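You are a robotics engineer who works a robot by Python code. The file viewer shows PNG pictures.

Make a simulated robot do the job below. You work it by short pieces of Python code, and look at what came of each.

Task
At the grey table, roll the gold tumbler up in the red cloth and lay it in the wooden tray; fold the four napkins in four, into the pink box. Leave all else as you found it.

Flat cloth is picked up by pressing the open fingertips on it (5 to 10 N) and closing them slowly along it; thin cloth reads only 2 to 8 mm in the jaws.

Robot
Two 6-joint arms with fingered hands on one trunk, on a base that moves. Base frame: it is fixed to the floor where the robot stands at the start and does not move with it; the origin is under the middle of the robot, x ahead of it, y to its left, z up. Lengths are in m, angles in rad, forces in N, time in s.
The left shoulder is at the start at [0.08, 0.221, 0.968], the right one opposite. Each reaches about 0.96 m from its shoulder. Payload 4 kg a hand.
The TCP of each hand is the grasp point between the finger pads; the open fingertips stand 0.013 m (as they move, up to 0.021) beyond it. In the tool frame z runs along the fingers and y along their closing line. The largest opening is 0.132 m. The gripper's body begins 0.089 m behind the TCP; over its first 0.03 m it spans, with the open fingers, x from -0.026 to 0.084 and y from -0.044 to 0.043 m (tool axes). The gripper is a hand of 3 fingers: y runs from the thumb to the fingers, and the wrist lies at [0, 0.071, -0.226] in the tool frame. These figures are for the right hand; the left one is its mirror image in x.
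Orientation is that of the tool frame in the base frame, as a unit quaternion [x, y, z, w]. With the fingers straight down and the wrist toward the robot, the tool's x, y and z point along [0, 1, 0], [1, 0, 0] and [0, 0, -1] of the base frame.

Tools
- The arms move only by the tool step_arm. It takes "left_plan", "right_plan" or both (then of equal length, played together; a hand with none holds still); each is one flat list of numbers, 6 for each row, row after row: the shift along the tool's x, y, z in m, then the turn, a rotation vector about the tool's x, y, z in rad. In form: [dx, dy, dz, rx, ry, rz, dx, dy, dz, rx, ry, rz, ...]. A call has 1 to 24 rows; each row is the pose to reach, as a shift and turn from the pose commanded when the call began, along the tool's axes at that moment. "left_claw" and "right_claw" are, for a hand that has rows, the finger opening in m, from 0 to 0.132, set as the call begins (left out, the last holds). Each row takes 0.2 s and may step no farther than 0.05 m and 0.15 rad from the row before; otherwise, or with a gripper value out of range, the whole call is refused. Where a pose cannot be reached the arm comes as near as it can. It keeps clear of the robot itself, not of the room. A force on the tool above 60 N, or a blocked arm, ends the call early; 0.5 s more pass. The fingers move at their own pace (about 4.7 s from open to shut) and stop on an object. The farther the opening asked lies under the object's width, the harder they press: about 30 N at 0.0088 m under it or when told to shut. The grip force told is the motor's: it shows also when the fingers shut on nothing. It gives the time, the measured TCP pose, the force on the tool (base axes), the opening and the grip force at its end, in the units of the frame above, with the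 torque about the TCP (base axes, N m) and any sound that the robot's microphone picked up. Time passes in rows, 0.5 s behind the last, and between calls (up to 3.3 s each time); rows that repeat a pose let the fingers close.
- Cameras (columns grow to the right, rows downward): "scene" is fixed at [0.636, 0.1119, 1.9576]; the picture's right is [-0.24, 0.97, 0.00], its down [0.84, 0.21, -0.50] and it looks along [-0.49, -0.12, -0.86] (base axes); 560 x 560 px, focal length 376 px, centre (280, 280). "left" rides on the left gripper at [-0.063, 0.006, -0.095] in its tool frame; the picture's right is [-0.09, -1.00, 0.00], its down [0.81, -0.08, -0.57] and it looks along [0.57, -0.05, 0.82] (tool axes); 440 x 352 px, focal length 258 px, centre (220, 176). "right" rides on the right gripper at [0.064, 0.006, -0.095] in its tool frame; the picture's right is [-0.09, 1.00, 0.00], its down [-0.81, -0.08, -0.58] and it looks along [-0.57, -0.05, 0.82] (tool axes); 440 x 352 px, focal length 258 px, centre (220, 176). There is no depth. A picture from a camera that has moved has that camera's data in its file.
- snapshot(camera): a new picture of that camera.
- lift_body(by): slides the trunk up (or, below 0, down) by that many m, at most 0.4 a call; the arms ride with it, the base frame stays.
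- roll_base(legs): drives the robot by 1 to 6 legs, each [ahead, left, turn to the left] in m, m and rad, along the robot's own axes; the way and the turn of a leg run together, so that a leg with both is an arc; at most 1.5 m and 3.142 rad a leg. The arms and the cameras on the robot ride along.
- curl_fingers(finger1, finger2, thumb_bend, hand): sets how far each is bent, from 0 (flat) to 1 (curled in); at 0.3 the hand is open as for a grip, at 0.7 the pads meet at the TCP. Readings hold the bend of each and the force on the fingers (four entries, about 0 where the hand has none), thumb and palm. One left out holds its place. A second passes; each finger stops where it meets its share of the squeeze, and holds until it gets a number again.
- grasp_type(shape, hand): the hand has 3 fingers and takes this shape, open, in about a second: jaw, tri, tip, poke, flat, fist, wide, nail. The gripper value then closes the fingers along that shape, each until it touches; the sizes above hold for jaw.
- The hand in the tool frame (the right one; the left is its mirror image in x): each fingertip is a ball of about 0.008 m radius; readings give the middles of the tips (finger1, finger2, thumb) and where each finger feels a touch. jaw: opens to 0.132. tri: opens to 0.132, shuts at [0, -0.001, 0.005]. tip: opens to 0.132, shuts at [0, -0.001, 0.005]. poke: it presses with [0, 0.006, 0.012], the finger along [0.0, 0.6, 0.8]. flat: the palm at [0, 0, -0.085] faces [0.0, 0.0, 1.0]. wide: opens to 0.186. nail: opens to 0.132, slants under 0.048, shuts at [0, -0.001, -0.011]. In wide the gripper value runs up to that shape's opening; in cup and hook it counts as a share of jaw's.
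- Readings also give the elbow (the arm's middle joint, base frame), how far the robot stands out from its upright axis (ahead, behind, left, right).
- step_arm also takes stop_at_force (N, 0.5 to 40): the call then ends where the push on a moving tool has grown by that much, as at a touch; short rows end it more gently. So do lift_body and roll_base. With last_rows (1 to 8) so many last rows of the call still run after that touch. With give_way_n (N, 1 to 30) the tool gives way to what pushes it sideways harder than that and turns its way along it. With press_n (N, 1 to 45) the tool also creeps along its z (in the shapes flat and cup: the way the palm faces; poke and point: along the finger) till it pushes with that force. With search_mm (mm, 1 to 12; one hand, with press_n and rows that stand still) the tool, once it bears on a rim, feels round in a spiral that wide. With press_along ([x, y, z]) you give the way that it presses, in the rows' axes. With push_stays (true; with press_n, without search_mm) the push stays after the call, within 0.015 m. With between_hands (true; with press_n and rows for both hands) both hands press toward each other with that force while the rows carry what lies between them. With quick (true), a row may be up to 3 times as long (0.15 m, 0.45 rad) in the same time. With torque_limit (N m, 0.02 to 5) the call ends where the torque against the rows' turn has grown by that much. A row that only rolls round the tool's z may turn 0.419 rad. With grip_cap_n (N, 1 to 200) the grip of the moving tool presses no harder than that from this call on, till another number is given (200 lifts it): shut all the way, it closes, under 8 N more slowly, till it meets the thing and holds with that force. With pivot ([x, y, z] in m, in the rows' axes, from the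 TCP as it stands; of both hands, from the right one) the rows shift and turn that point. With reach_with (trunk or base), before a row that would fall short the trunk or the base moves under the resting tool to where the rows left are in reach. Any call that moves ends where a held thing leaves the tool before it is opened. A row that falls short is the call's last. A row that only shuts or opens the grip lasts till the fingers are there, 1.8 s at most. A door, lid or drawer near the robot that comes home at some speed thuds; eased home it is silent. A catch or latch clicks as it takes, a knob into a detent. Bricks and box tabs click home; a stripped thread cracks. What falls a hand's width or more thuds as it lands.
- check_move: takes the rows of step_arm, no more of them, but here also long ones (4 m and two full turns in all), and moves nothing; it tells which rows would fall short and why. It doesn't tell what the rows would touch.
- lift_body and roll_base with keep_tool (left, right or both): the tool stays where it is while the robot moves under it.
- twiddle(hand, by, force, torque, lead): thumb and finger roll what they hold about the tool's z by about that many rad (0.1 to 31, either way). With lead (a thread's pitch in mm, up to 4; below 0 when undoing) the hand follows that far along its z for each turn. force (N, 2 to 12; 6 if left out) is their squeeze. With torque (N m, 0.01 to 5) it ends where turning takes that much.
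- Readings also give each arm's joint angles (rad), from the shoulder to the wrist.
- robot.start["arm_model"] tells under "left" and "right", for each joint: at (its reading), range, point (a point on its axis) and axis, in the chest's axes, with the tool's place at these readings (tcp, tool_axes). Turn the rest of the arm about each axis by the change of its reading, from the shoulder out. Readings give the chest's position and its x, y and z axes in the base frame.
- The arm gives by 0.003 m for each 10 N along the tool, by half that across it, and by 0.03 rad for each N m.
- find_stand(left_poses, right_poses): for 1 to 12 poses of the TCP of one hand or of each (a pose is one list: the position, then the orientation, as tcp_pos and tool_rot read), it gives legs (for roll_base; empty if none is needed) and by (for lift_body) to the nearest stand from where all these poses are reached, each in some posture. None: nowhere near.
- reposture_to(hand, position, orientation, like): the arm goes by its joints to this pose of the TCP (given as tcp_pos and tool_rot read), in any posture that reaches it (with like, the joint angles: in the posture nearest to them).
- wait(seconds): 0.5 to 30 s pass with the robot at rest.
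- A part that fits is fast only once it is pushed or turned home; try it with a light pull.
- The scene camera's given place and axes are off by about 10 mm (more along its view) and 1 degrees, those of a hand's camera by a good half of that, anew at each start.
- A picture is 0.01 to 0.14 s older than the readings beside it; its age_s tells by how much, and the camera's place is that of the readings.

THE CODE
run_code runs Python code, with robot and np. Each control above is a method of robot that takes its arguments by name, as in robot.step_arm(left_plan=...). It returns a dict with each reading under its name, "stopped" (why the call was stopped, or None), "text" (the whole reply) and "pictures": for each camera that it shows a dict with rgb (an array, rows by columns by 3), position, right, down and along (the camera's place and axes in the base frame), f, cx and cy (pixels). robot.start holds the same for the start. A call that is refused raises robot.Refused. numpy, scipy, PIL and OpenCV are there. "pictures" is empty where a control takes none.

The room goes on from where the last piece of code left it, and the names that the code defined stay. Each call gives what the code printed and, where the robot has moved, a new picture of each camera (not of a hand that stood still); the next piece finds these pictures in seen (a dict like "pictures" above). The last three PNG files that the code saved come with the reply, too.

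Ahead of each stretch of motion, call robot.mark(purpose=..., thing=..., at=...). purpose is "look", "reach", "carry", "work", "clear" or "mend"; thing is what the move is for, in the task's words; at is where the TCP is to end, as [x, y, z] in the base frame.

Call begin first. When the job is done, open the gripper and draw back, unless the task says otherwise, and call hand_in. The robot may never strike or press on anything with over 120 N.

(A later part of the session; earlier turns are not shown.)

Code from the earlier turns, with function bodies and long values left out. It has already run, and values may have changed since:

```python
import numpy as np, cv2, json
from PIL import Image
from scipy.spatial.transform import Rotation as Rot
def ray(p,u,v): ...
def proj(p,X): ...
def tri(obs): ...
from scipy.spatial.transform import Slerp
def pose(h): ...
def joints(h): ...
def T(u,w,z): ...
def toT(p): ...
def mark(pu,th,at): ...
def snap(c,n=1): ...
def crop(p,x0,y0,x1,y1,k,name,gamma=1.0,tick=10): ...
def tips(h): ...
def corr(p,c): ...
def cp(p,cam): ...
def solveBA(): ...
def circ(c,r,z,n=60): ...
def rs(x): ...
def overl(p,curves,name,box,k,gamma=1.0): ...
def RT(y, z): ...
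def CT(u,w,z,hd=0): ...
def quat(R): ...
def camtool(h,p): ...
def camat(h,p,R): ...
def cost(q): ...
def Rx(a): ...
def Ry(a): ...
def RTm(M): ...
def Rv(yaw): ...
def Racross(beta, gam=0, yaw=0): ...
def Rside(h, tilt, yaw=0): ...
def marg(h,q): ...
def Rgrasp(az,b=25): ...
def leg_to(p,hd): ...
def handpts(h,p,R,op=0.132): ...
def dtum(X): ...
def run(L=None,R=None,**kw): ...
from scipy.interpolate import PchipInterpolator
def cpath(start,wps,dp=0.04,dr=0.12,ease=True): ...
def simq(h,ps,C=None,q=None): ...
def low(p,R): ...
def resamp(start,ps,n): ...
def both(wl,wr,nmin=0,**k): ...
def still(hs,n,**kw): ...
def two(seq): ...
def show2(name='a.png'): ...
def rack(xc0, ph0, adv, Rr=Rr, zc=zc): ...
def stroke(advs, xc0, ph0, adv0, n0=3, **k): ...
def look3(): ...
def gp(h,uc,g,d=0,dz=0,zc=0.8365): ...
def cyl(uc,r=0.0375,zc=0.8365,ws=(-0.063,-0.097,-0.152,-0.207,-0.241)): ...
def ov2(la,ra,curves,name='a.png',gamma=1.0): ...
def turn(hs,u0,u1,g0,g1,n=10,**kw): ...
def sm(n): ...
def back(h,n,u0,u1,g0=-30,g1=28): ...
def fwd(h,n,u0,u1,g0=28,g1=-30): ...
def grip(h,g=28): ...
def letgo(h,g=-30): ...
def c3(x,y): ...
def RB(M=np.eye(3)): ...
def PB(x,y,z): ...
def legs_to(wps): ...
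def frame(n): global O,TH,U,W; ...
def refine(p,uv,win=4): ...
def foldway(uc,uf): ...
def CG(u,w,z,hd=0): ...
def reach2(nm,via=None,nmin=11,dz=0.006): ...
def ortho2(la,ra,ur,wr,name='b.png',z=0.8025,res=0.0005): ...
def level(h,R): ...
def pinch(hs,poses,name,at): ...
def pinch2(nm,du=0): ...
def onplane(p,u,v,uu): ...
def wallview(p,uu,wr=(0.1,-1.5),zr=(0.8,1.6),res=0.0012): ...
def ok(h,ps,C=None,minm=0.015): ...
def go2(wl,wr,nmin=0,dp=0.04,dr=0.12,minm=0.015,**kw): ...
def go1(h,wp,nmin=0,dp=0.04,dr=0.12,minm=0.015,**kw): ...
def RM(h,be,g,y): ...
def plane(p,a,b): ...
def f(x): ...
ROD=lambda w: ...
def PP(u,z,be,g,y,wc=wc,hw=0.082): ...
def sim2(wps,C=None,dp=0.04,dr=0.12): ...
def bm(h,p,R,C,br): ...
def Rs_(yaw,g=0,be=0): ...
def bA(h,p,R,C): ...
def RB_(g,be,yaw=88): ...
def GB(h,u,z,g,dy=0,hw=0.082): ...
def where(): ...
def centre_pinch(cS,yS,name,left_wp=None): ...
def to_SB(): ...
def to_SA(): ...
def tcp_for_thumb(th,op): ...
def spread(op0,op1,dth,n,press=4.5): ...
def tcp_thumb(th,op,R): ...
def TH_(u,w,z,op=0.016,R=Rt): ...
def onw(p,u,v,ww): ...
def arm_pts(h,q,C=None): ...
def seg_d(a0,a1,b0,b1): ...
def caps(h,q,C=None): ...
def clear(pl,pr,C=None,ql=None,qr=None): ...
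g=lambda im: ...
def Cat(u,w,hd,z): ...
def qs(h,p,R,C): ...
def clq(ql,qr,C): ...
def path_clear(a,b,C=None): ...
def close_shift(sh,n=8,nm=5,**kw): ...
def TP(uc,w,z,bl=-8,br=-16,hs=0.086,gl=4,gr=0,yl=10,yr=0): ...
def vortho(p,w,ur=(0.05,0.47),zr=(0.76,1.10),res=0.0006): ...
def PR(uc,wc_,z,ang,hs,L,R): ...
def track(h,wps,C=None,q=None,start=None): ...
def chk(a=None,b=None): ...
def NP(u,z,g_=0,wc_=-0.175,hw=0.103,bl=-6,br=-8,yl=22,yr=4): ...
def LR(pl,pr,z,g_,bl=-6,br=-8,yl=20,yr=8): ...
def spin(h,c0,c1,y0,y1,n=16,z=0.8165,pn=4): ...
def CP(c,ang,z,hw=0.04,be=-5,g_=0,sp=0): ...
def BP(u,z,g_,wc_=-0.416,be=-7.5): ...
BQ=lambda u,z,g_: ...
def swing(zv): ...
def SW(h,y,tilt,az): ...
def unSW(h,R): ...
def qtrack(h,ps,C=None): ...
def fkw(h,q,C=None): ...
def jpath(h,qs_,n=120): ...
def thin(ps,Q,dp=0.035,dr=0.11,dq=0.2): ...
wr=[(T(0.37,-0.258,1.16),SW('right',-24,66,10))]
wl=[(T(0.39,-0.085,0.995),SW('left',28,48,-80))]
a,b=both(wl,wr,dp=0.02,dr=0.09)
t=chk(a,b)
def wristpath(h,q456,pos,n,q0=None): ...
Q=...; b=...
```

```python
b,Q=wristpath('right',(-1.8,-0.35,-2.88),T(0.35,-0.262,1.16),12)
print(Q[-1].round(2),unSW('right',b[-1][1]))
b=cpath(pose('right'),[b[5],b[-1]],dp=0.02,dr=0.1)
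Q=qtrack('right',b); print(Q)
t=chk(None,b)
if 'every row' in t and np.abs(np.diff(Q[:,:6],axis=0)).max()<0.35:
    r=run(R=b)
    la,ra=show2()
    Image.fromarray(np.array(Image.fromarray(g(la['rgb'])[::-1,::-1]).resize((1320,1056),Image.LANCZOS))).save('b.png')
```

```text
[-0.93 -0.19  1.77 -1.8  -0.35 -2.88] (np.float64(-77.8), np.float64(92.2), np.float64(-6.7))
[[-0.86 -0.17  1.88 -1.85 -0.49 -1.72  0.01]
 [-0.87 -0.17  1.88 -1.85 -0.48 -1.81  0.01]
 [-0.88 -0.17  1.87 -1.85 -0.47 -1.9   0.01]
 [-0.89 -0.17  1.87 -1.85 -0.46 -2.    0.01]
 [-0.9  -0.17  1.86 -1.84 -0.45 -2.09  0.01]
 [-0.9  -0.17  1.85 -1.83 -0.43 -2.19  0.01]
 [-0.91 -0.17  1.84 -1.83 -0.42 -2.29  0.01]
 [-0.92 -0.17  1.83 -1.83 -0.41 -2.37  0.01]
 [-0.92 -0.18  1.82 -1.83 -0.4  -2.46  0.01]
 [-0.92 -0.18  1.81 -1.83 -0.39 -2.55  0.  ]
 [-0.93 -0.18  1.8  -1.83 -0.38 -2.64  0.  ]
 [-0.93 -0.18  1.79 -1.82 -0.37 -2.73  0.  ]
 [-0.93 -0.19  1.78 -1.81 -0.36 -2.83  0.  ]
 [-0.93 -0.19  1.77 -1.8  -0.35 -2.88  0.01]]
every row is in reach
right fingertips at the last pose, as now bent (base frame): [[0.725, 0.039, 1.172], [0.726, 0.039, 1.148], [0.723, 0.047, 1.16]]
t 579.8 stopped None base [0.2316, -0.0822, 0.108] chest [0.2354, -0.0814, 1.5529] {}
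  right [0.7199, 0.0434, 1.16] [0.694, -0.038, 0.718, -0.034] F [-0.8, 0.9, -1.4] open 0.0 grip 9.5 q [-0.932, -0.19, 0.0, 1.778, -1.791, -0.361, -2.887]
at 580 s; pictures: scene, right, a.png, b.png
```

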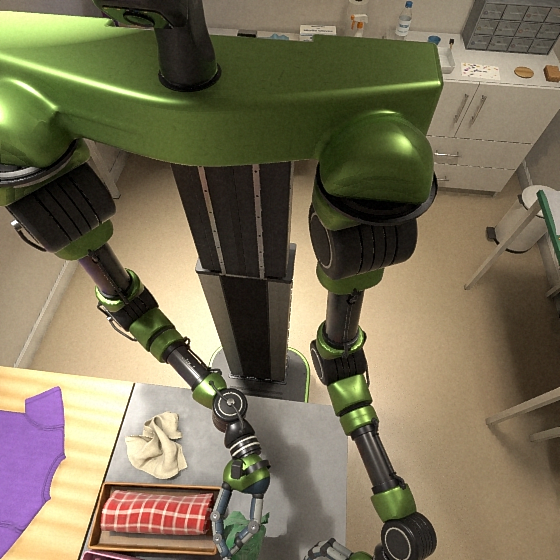

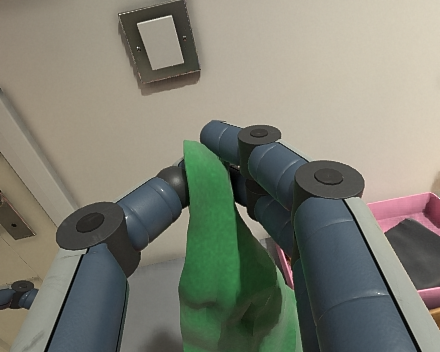

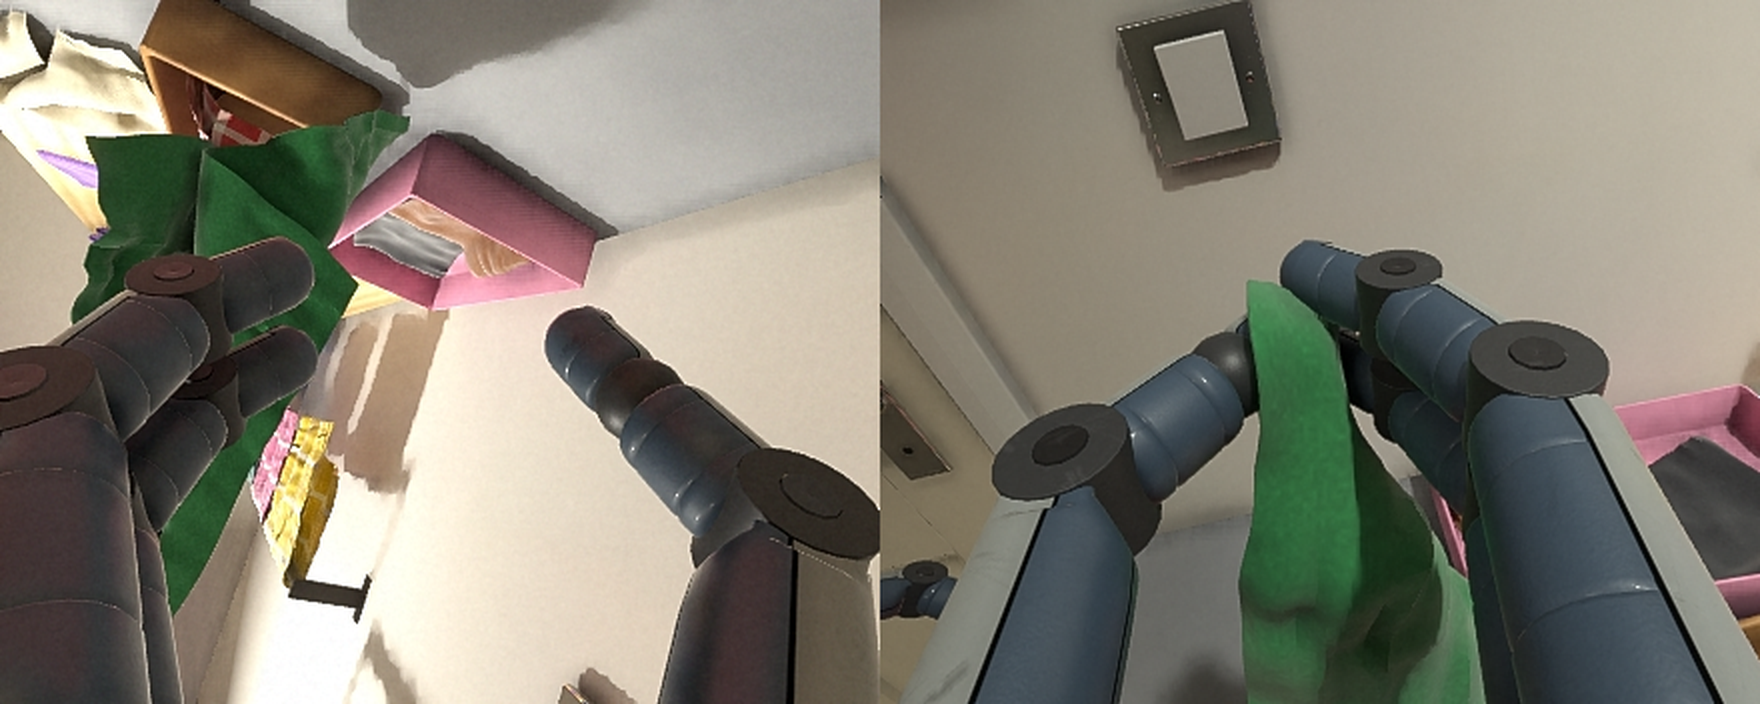

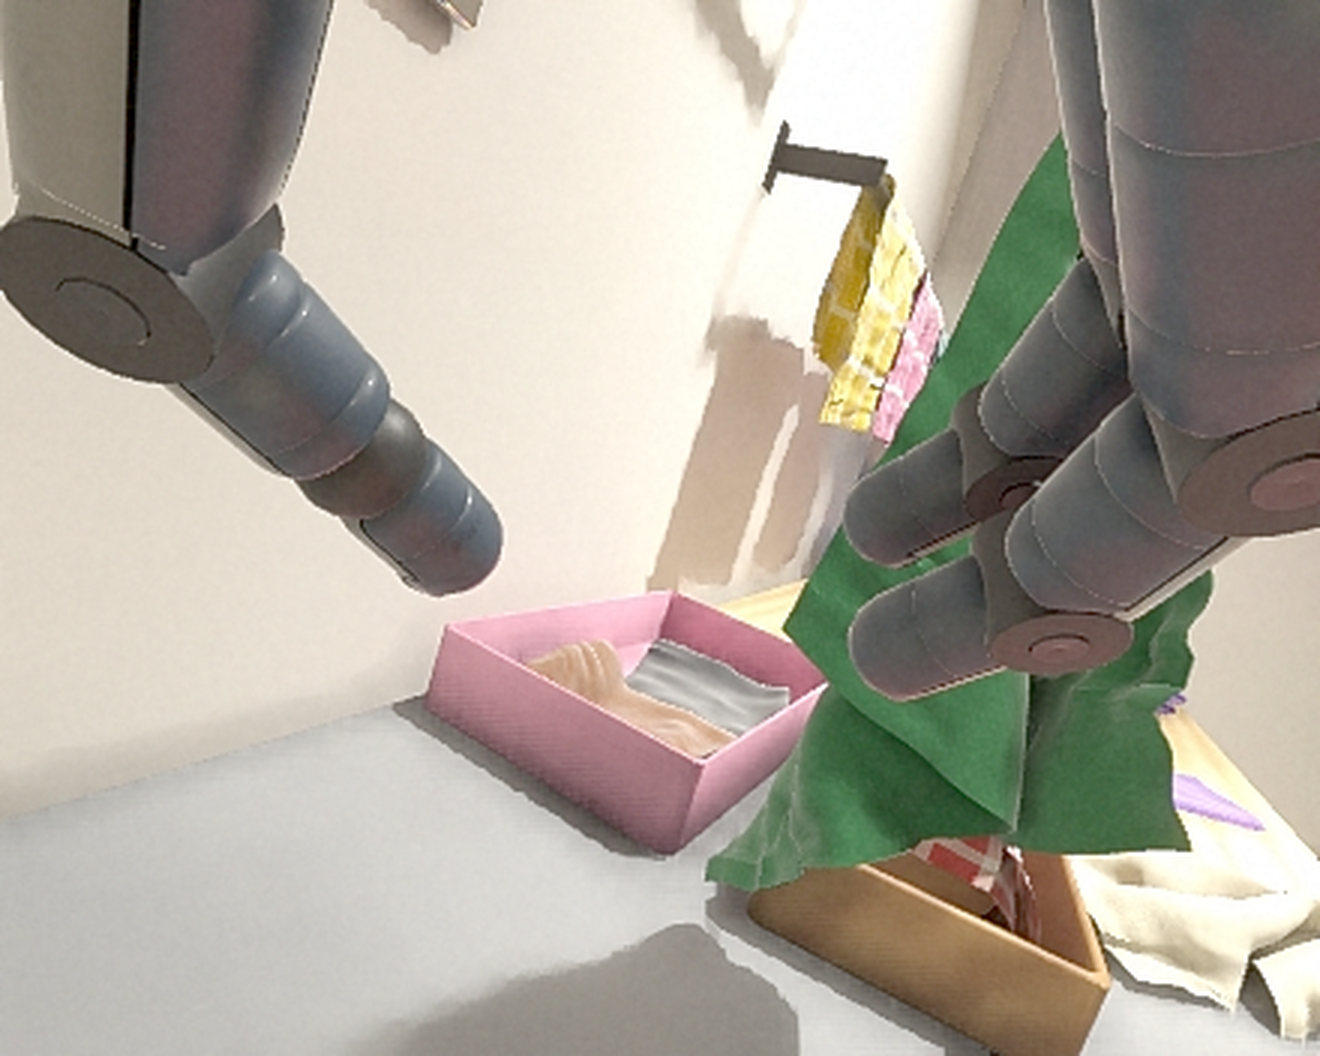

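```python
la=cp(snap('left',4),'left'); ra=cp(snap('right',4),'right'); sc=cp(snap('scene',4),'scene'); lh3=la
crop(la,20,40,230,320,4,'a.png',gamma=0.5)
crop(sc,200,470,300,560,9,'b.png',gamma=0.8)
A=pose('right')[0]
for px in [(179,142),(205,60),(44,69),(102,76)]:
    o,d=ray(la,*px); print(px)
    for t in [0.14,0.18,0.22,0.26,0.30,0.34,0.38]:
        X=o+t*d; print('  ',toT(X).round(3),round(np.linalg.norm(X-A),3),proj(sc,X)[0].round(0),proj(ra,X)[0].round(0))
```

```text
(179, 142)
   [ 0.376 -0.111  0.981] 0.236 [305. 566.] [ 92. 353.]
   [ 0.385 -0.15   0.972] 0.222 [286. 567.] [137. 338.]
   [ 0.393 -0.188  0.964] 0.214 [268. 569.] [179. 326.]
   [ 0.401 -0.226  0.955] 0.214 [250. 571.] [217. 314.]
   [ 0.41  -0.264  0.947] 0.222 [232. 572.] [252. 303.]
   [ 0.418 -0.302  0.938] 0.236 [214. 574.] [285. 293.]
   [ 0.426 -0.34   0.929] 0.255 [197. 576.] [315. 284.]
(205, 60)
   [ 0.372 -0.096  0.941] 0.276 [310. 562.] [ 94. 379.]
   [ 0.379 -0.13   0.921] 0.274 [294. 562.] [137. 372.]
   [ 0.386 -0.164  0.901] 0.279 [279. 563.] [174. 365.]
   [ 0.393 -0.198  0.881] 0.29 [264. 563.] [208. 360.]
   [ 0.4   -0.232  0.861] 0.305 [249. 564.] [238. 354.]
   [ 0.407 -0.266  0.841] 0.324 [236. 565.] [265. 350.]
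   [ 0.414 -0.3    0.821] 0.347 [222. 565.] [289. 345.]
(44, 69)
   [ 0.311 -0.108  0.975] 0.244 [308. 529.] [ 62. 459.]
   [ 0.301 -0.145  0.965] 0.233 [292. 521.] [116. 473.]
   [ 0.29  -0.183  0.955] 0.228 [276. 513.] [172. 488.]
   [ 0.28  -0.22   0.944] 0.231 [261. 506.] [230. 503.]
   [ 0.27  -0.257  0.934] 0.24 [246. 499.] [290. 518.]
   [ 0.259 -0.294  0.924] 0.255 [232. 492.] [354. 535.]
   [ 0.249 -0.332  0.913] 0.275 [218. 485.] [420. 552.]
(102, 76)
   [ 0.332 -0.11   0.967] 0.247 [307. 540.] [ 80. 423.]
   [ 0.327 -0.147  0.954] 0.237 [290. 535.] [131. 426.]
   [ 0.323 -0.185  0.941] 0.234 [273. 530.] [181. 428.]
   [ 0.319 -0.223  0.928] 0.237 [257. 525.] [230. 430.]
   [ 0.314 -0.26   0.916] 0.247 [242. 520.] [277. 432.]
   [ 0.31  -0.298  0.903] 0.263 [227. 516.] [323. 435.]
   [ 0.305 -0.336  0.89 ] 0.283 [213. 511.] [369. 437.]
at 583 s; pictures: a.png, b.png
```

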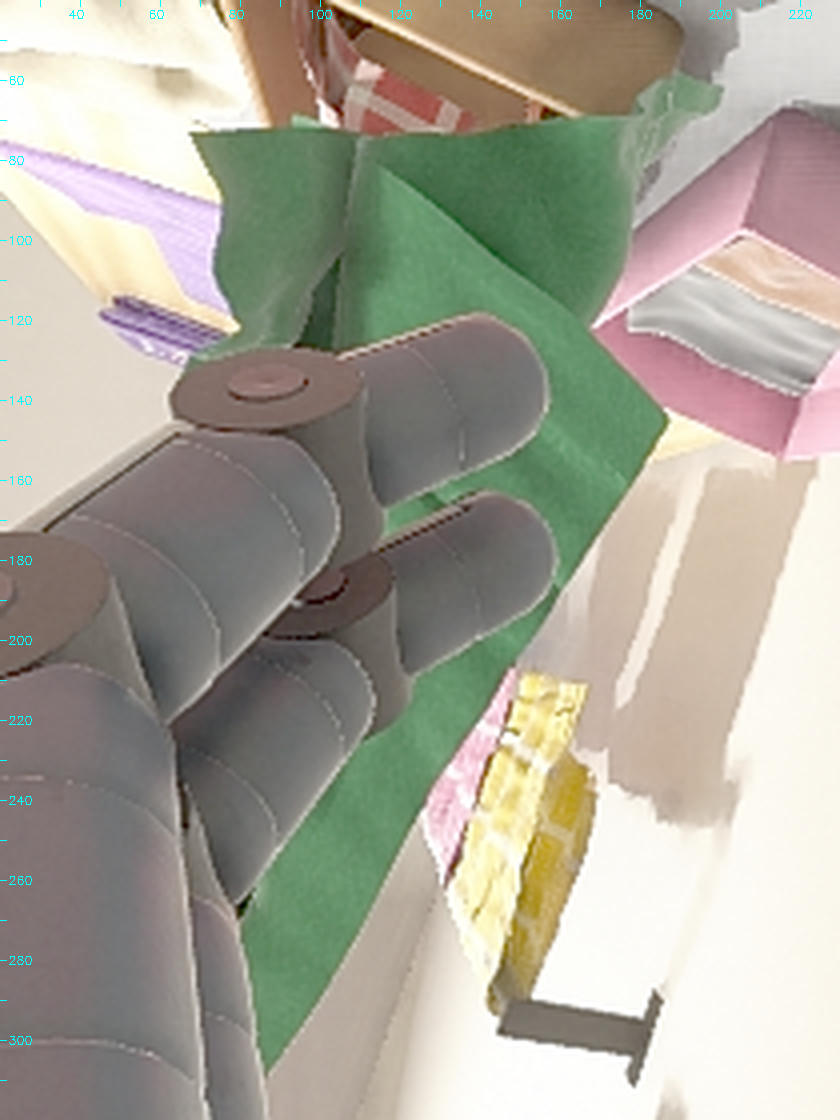

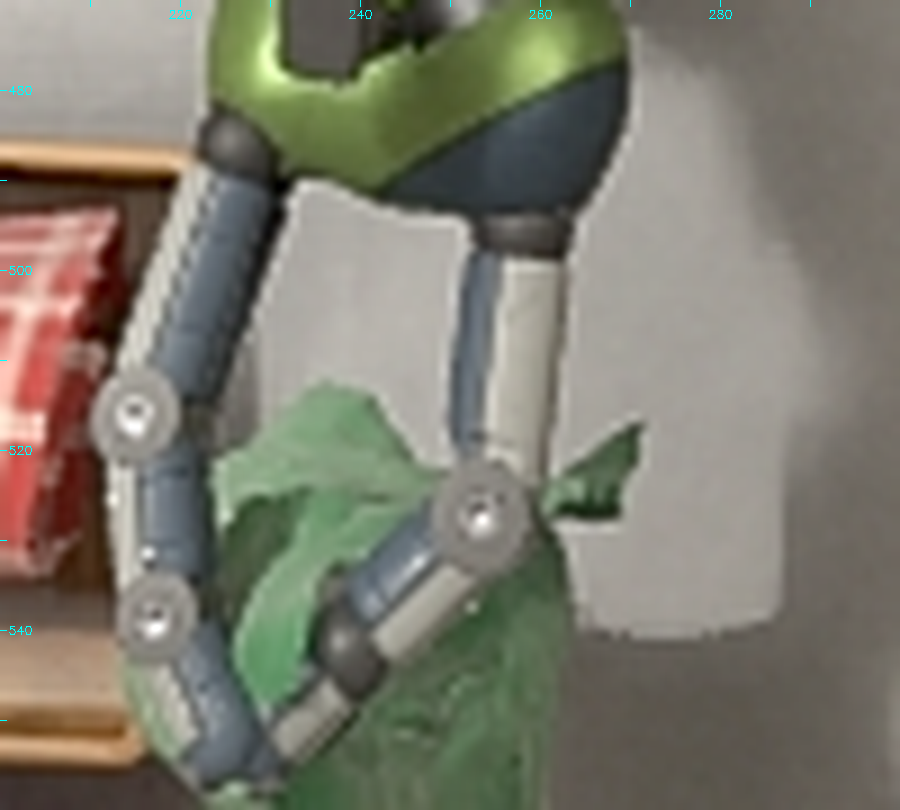

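```python
X,e=tri([(la,68,73),(sc,271,517)]); print(toT(X).round(3),e)
mark('reach','green napkin',X)
wl=[(T(0.30,-0.115,0.975),SW('left',24,48,-84))]
a=cpath(pose('left'),wl,dp=0.025); print(qtrack('left',a)[-1]); t=chk(a)
print(path_clear(a,[pose('right')]*len(a)))
if 'every row' in t:
    r=run(L=a,left_claw=0.032)
    la=cp(snap('left',4),'left'); sc=cp(snap('scene',4),'scene'); lh4=la
    crop(la,100,30,320,260,4,'a.png',gamma=0.5)
    crop(sc,220,470,320,560,9,'b.png',gamma=0.8)
```

```text
[ 0.3   -0.193  0.947] [[-1.5, -0.8], [-0.2, 0.5]]
[ 0.46 -0.17  1.75  0.75 -1.14 -3.   17.78]
left hand would fall short: row 4, 5 (row 4: joint 6 at its end (1 is at the shoulder); short by 0.011 m and 0.017 rad; another posture of the arm reaches the last pose; with reach_with the robot looks for a place from which the rows are in reach)
left fingertips at the last pose, as now bent (base frame): [[0.618, 0.173, 0.971], [0.629, 0.159, 0.988], [0.686, 0.196, 0.964]]
[0.139 0.141 0.144 0.141 0.138]
at 583 s; pictures: scene
```

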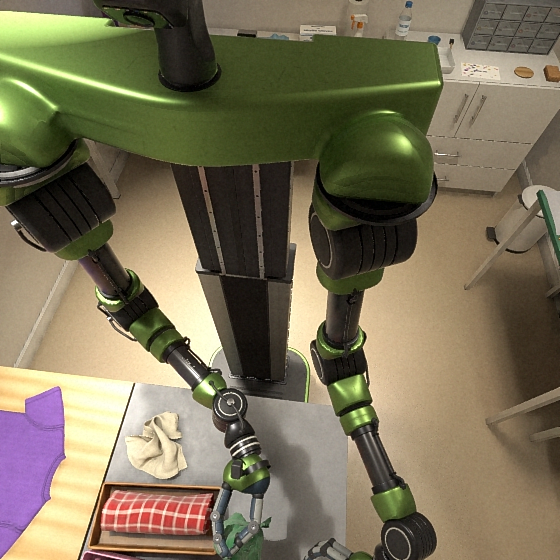

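```python
RG=SW('left',33,50,-80)
wl=[(T(0.295,-0.118,0.972),RG)]
a=cpath(pose('left'),wl,dp=0.025); print(qtrack('left',a)[-1]); t=chk(a)
if 'every row' in t:
    r=run(L=a,left_claw=0.032)
    la=cp(snap('left',4),'left'); sc=cp(snap('scene',4),'scene'); lh4=la
    crop(la,100,30,320,260,4,'a.png',gamma=0.5)
    crop(sc,220,470,320,560,9,'b.png',gamma=0.8)
```

```text
[ 0.46 -0.2   1.77  0.7  -1.1  -2.91  0.  ]
every row is in reach
left fingertips at the last pose, as now bent (base frame): [[0.615, 0.165, 0.97], [0.628, 0.154, 0.987], [0.679, 0.196, 0.959]]
t 584.8 stopped None base [0.2316, -0.0822, 0.108] chest [0.2349, -0.0817, 1.5529] {}
  left [0.6496, 0.1801, 0.9718] [0.82, -0.39, 0.283, 0.31] F [-0.5, 1.8, 0.3] open 0.0308 grip 0.1 q [0.459, -0.211, 0.0, 1.778, 0.698, -1.091, -2.916]
at 585 s; pictures: scene, left, a.png, b.png
```

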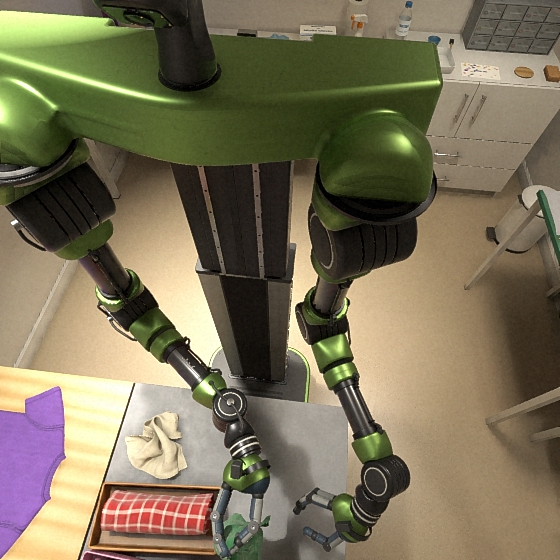

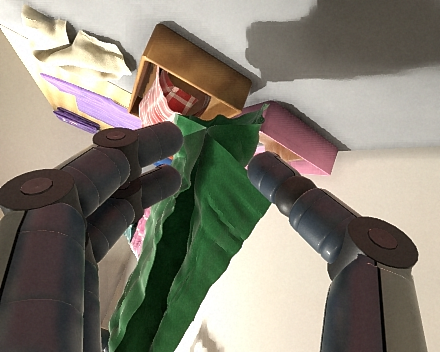

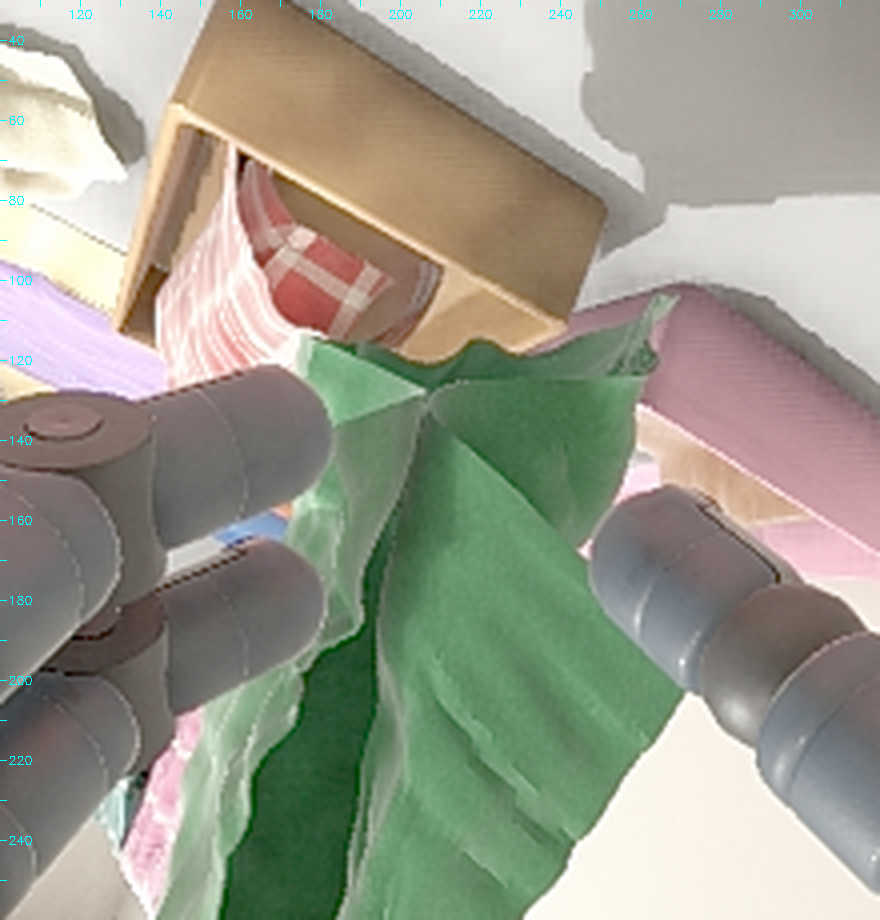

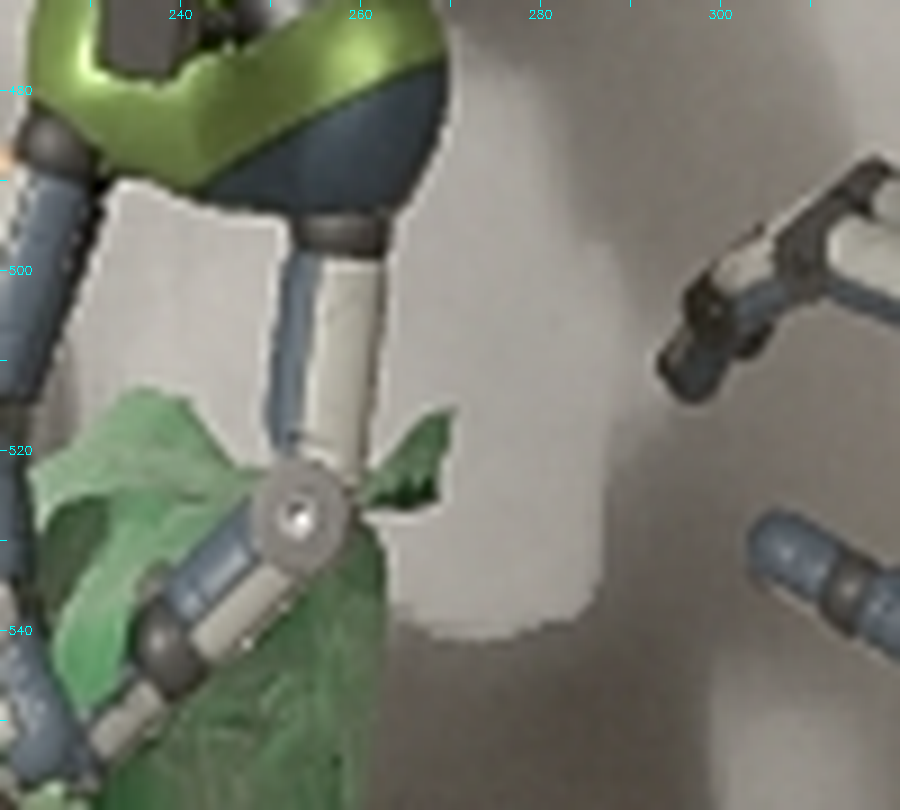

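```python
for nm,o in [('tip',[(lh3,68,73),(lh4,176,113),(sc,270.5,515.5)]),('tip2',[(lh4,176,113),(sc,270.5,515.5)]),('junction',[(lh3,110,75),(lh4,207,128)]),('kink',[(lh3,80,122),(lh4,190,187)]),('kinkS',[(sc,268,526),(lh4,190,187)]),('k0',[(lh3,75,92),(lh4,182,138)]),('ridge',[(lh3,104,120),(lh4,196,175)]),('ridge2',[(lh3,108,90),(lh4,202,145)]),('D',[(lh3,200,62),(lh4,269,105)]),('C',[(lh3,187,145),(lh4,277,190)])]:
    X,e=tri(o); print(nm,toT(X).round(3),e)
print(toT(tips('left')).round(3))
```

```text
tip [ 0.294 -0.197  0.938] [[-5.0, -13.8], [5.8, 13.7], [-1.1, -1.4]]
tip2 [ 0.292 -0.196  0.931] [[6.7, 3.3], [-0.2, -2.7]]
junction [ 0.323 -0.228  0.921] [[0.6, -1.2], [-0.7, 1.0]]
kink [ 0.319 -0.201  0.976] [[-0.1, 0.2], [0.1, -0.2]]
kinkS [ 0.317 -0.197  0.977] [[0.1, 0.4], [-0.9, -0.4]]
k0 [ 0.305 -0.225  0.945] [[2.6, -5.8], [-3.1, 5.5]]
ridge [ 0.332 -0.231  0.962] [[-0.3, 0.5], [0.3, -0.5]]
ridge2 [ 0.326 -0.23   0.936] [[-0.1, 0.2], [0.1, -0.2]]
D [ 0.404 -0.273  0.843] [[-0.0, 0.1], [0.0, -0.1]]
C [ 0.407 -0.211  0.953] [[2.5, -5.4], [-3.0, 5.0]]
[[ 0.27  -0.125  0.967]
 [ 0.281 -0.138  0.984]
 [ 0.318 -0.111  0.962]]
at 585 s; pictures: none, as the robot has not moved
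```

```python
P=T(0.315,-0.209,0.952); tc=P-0.005*RG[:,2]
wl=[(T(0.29,-0.17,0.963),RG),(tc,RG)]
a=cpath(pose('left'),wl,dp=0.02); print(qtrack('left',a)[-1],path_clear(a,[pose('right')]*len(a))); t=chk(a)
if 'every row' in t:
    r=run(L=a)
    la=cp(snap('left',4),'left'); sc=cp(snap('scene',4),'scene'); lh5=la
    crop(la,110,50,330,280,4,'a.png',gamma=0.5)
    crop(sc,220,470,320,560,9,'b.png',gamma=0.8)
```

```text
[ 0.16 -0.22  1.73  0.57 -0.88 -2.66  0.  ] [0.128 0.12  0.113 0.102 0.092 0.087]
every row is in reach
left fingertips at the last pose, as now bent (base frame): [[0.654, 0.086, 0.951], [0.666, 0.075, 0.968], [0.698, 0.106, 0.946]]
t 586.6 stopped None base [0.2316, -0.0822, 0.108] chest [0.2348, -0.0819, 1.5529] {}
  left [0.6776, 0.0956, 0.9554] [0.821, -0.383, 0.281, 0.315] F [-1.3, 1.9, 1.0] open 0.0311 grip 0.1 q [0.162, -0.227, 0.0, 1.742, 0.564, -0.881, -2.648]
at 587 s; pictures: scene, left, a.png, b.png
```

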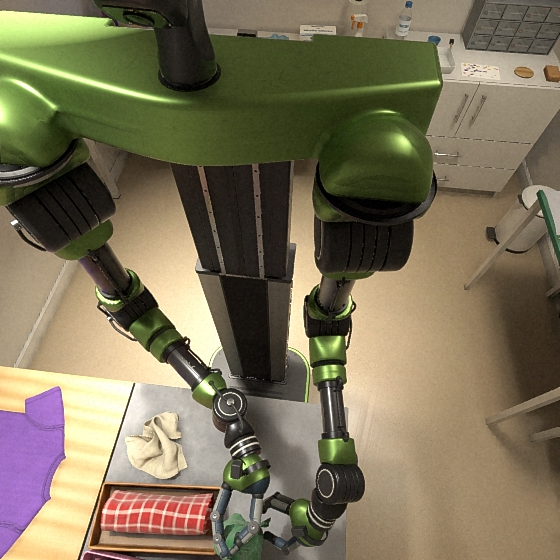

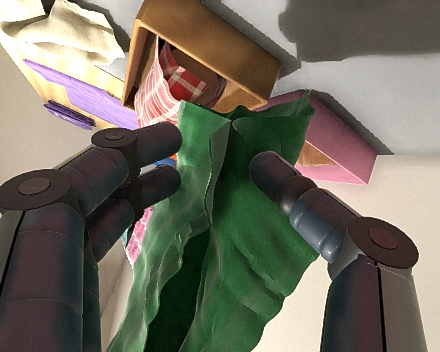

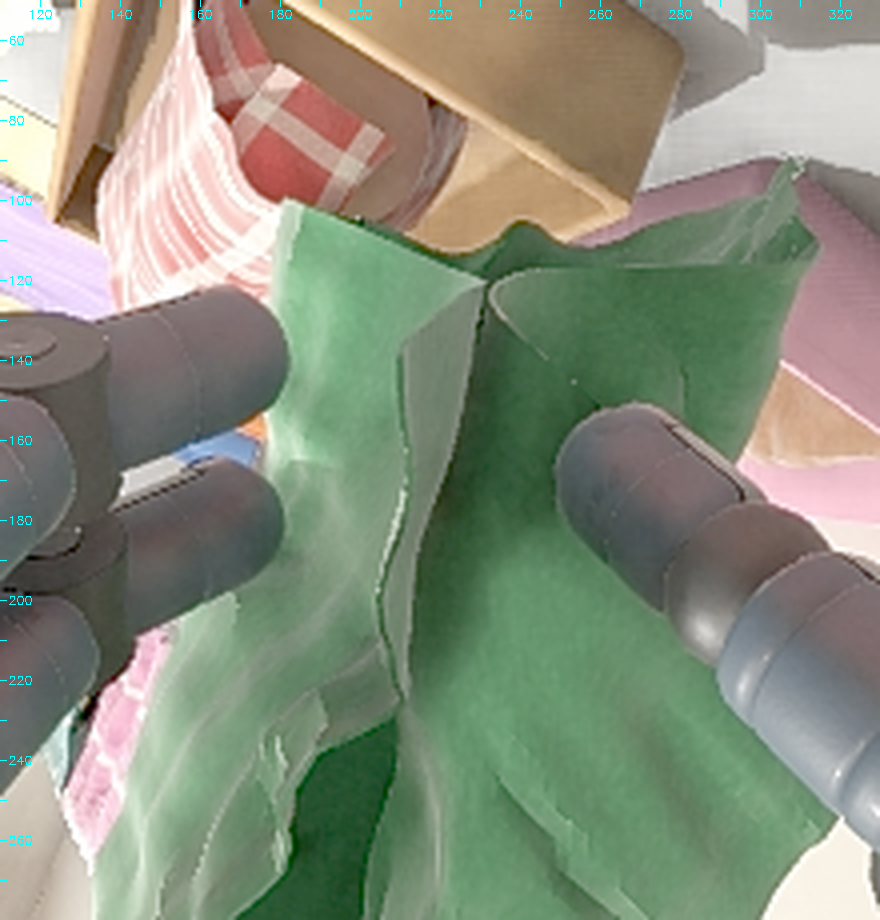

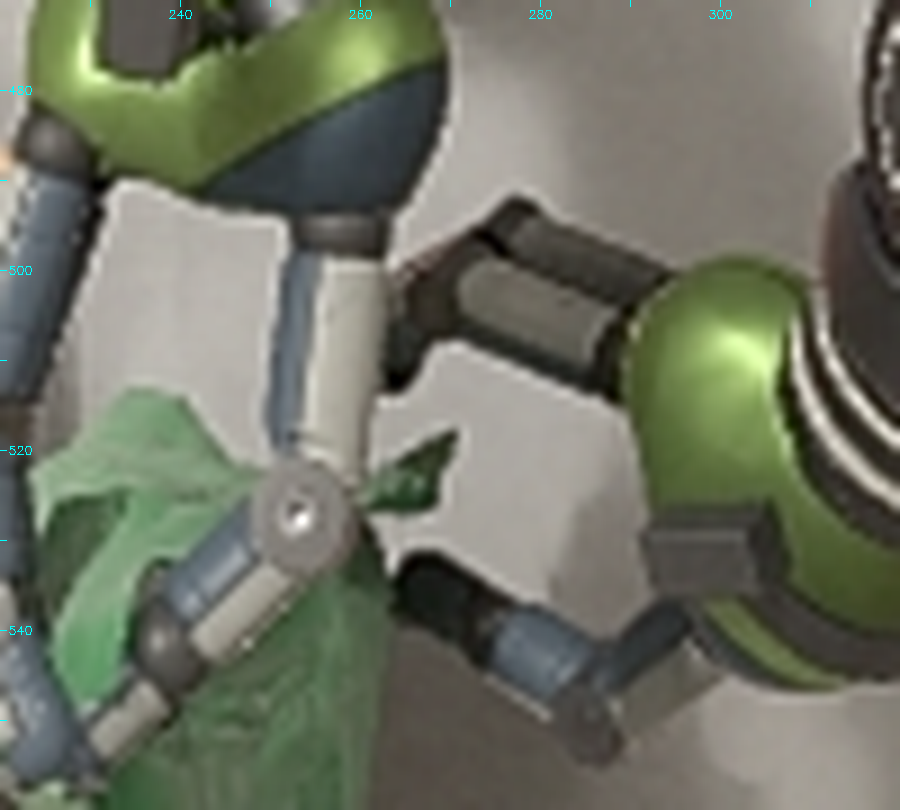

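```python
r=still(['left'],2,left_claw=0.0,grip_cap_n=10)
la=cp(snap('left',4),'left'); sc=cp(snap('scene',4),'scene')
crop(la,110,50,330,280,4,'a.png',gamma=0.5)
crop(sc,220,470,320,560,9,'b.png',gamma=0.8)
```

```text
t 588.8 stopped None base [0.2316, -0.0822, 0.108] chest [0.2349, -0.0818, 1.5529] {}
  left [0.6778, 0.0957, 0.9554] [0.821, -0.383, 0.281, 0.315] F [-1.1, 2.0, 0.9] open 0.0 grip 10.0 q [0.162, -0.227, 0.0, 1.742, 0.564, -0.88, -2.648]
at 590 s; pictures: scene, left, a.png, b.png
```

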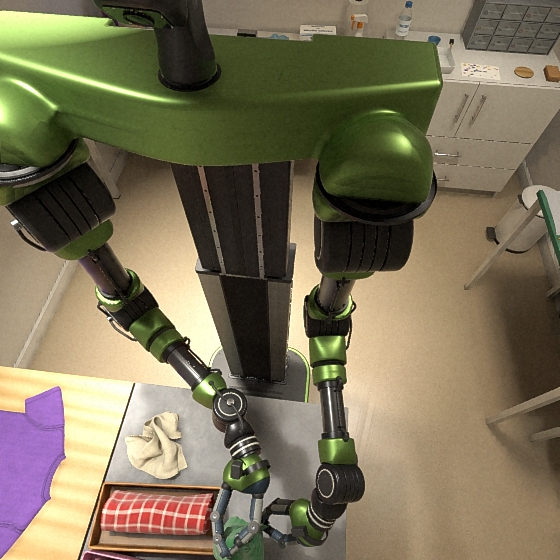

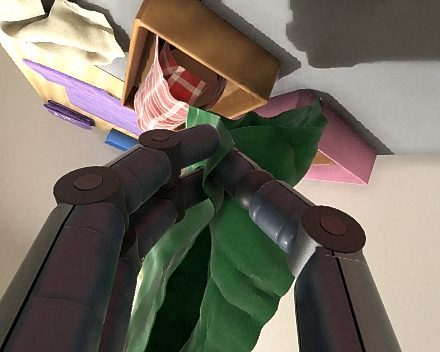

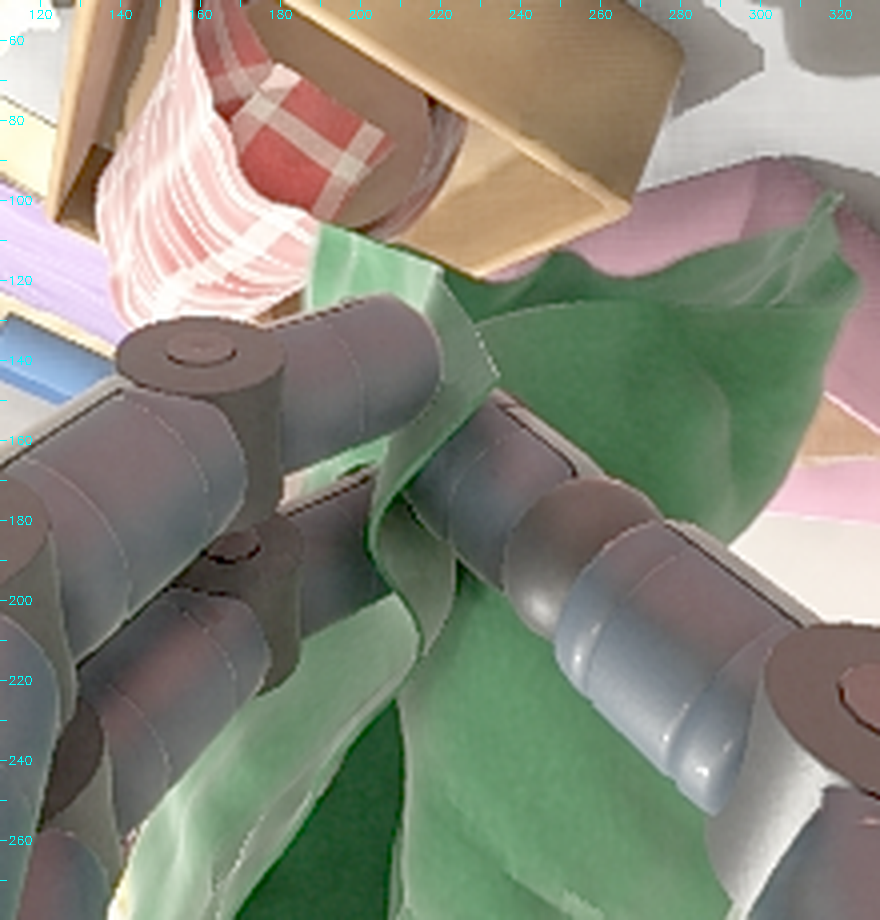

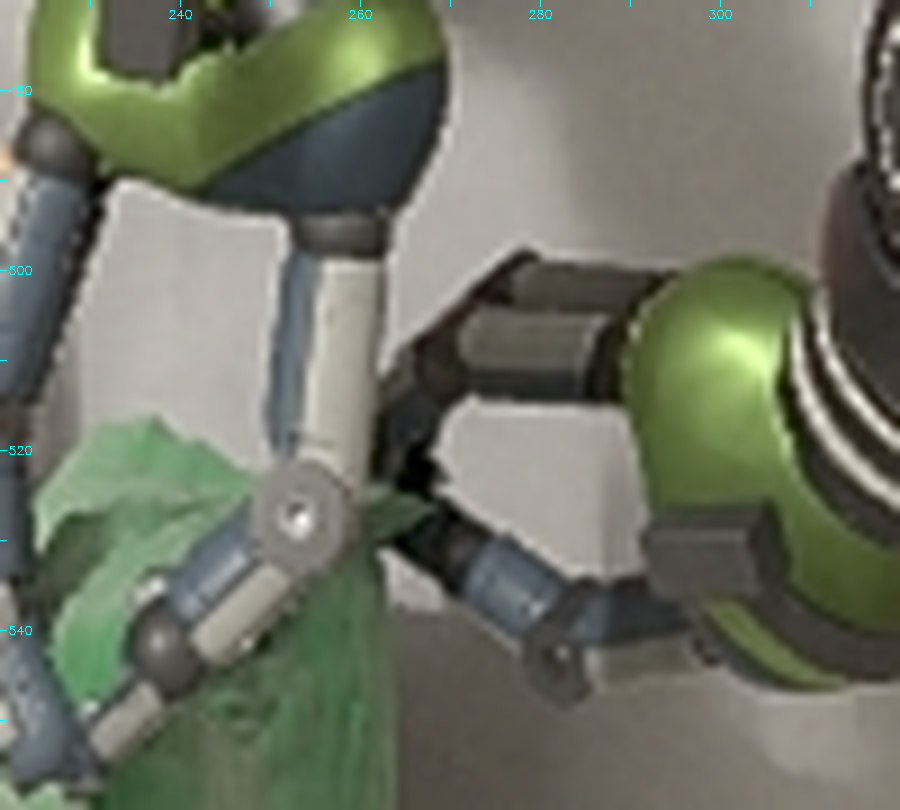

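```python
wl=[(T(0.318,-0.145,0.985),SW('left',31,38,-78)),(T(0.333,-0.09,1.035),SW('left',27,20,-72)),(T(0.34,-0.068,1.07),RM('left',-8,0,24))]
wr=[(T(0.35,-0.265,1.145),SW('right',-45,66,0)),(T(0.345,-0.27,1.11),SW('right',-15,38,12)),(T(0.34,-0.272,1.07),RM('right',-12,0,6))]
def sync(wl,wr,n):
    out=[]
    for h,wp in(('left',wl),('right',wr)):
        s=[pose(h)]+wp; t=np.arange(len(s)); f=PchipInterpolator(t,np.array([x[0] for x in s])); sl=Slerp(t,Rot.from_matrix([x[1] for x in s]))
        st=np.ones(n); st[-1]=0.5; ts=np.cumsum(st)/st.sum()*t[-1]
        out.append([(f(x),sl(min(x,t[-1])).as_matrix()) for x in ts])
    return out
a,b=sync(wl,wr,20)
print(np.array([np.linalg.norm(x[0]-y[0]) for x,y in zip(a,b)]).round(3))
print(qtrack('right',b)); ok('left',a); print(path_clear(a,b)); t=chk(a,b)
```

```text
[0.214 0.212 0.21  0.208 0.205 0.203 0.202 0.199 0.197 0.196 0.195 0.195 0.195 0.196 0.197 0.199 0.2   0.202 0.203 0.204]
[[-0.93 -0.19  1.8  -1.74 -0.37 -2.82  0.  ]
 [-0.93 -0.19  1.82 -1.69 -0.38 -2.75  0.  ]
 [-0.93 -0.19  1.84 -1.64 -0.4  -2.68  0.  ]
 [-0.92 -0.19  1.87 -1.6  -0.4  -2.6   0.  ]
 [-0.91 -0.19  1.89 -1.55 -0.41 -2.53  0.  ]
 [-0.9  -0.2   1.91 -1.51 -0.41 -2.45  0.  ]
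 [-0.89 -0.19  1.93 -1.42 -0.45 -2.43  0.  ]
 [-0.89 -0.18  1.95 -1.31 -0.51 -2.44  0.  ]
 [-0.89 -0.17  1.96 -1.21 -0.57 -2.43  0.01]
 [-0.88 -0.16  1.98 -1.12 -0.62 -2.41  0.  ]
 [-0.86 -0.15  1.99 -1.03 -0.67 -2.39  0.  ]
 [-0.84 -0.14  2.   -0.95 -0.72 -2.37  0.  ]
 [-0.82 -0.13  2.01 -0.87 -0.77 -2.34  0.  ]
 [-0.8  -0.09  2.01 -0.76 -0.87 -2.38  0.  ]
 [-0.77 -0.05  2.   -0.66 -0.96 -2.4   0.  ]
 [-0.75 -0.01  1.98 -0.58 -1.06 -2.4   0.01]
 [-0.71  0.03  1.96 -0.5  -1.15 -2.4   0.01]
 [-0.68  0.07  1.93 -0.43 -1.23 -2.39  0.01]
 [-0.65  0.11  1.89 -0.36 -1.3  -2.38  0.  ]
 [-0.63  0.12  1.86 -0.32 -1.34 -2.37  0.  ]]
left n 20 err 0.0000 margin 0.19 maxdq 0.05 qend [ 0.13 -0.08  2.1  -0.08 -1.32 -2.81]
[0.092 0.098 0.103 0.109 0.115 0.121 0.125 0.126 0.129 0.132 0.134 0.137 0.139 0.138 0.136 0.135 0.134 0.134 0.133 0.132]
every row is in reach
left fingertips at the last pose, as now bent (base frame): [[0.677, 0.242, 1.062], [0.691, 0.223, 1.064], [0.694, 0.239, 1.065]]
right fingertips at the last pose, as now bent (base frame): [[0.708, 0.022, 1.062], [0.706, 0.045, 1.067], [0.715, 0.033, 1.066]]
at 590 s; pictures: scene
```

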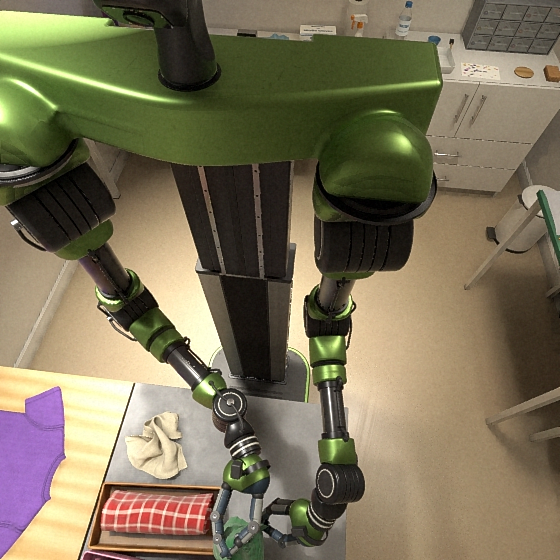

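```python
mark('work','green napkin',T(0.34,-0.17,1.07))
r=run(L=a,R=b)
la,ra=show2(); sc=cp(snap('scene',4),'scene'); crop(sc,200,440,360,560,6,'b.png',gamma=0.8)
```

```text
t 594.2 stopped None base [0.2316, -0.0822, 0.108] chest [0.2357, -0.0814, 1.5529] {}
  left [0.6882, 0.2358, 1.0698] [0.865, -0.496, 0.062, 0.037] F [0.4, -0.6, -0.3] open 0.0 grip 10.1 q [0.138, -0.08, 0.0, 2.112, -0.073, -1.323, -2.817]
  right [0.711, 0.0323, 1.0706] [0.708, -0.699, -0.074, -0.073] F [0.1, -1.1, -0.9] open 0.0 grip 10.2 q [-0.632, 0.119, 0.0, 1.88, -0.325, -1.344, -2.37]
at 596 s; pictures: scene, right, left, a.png, b.png
```

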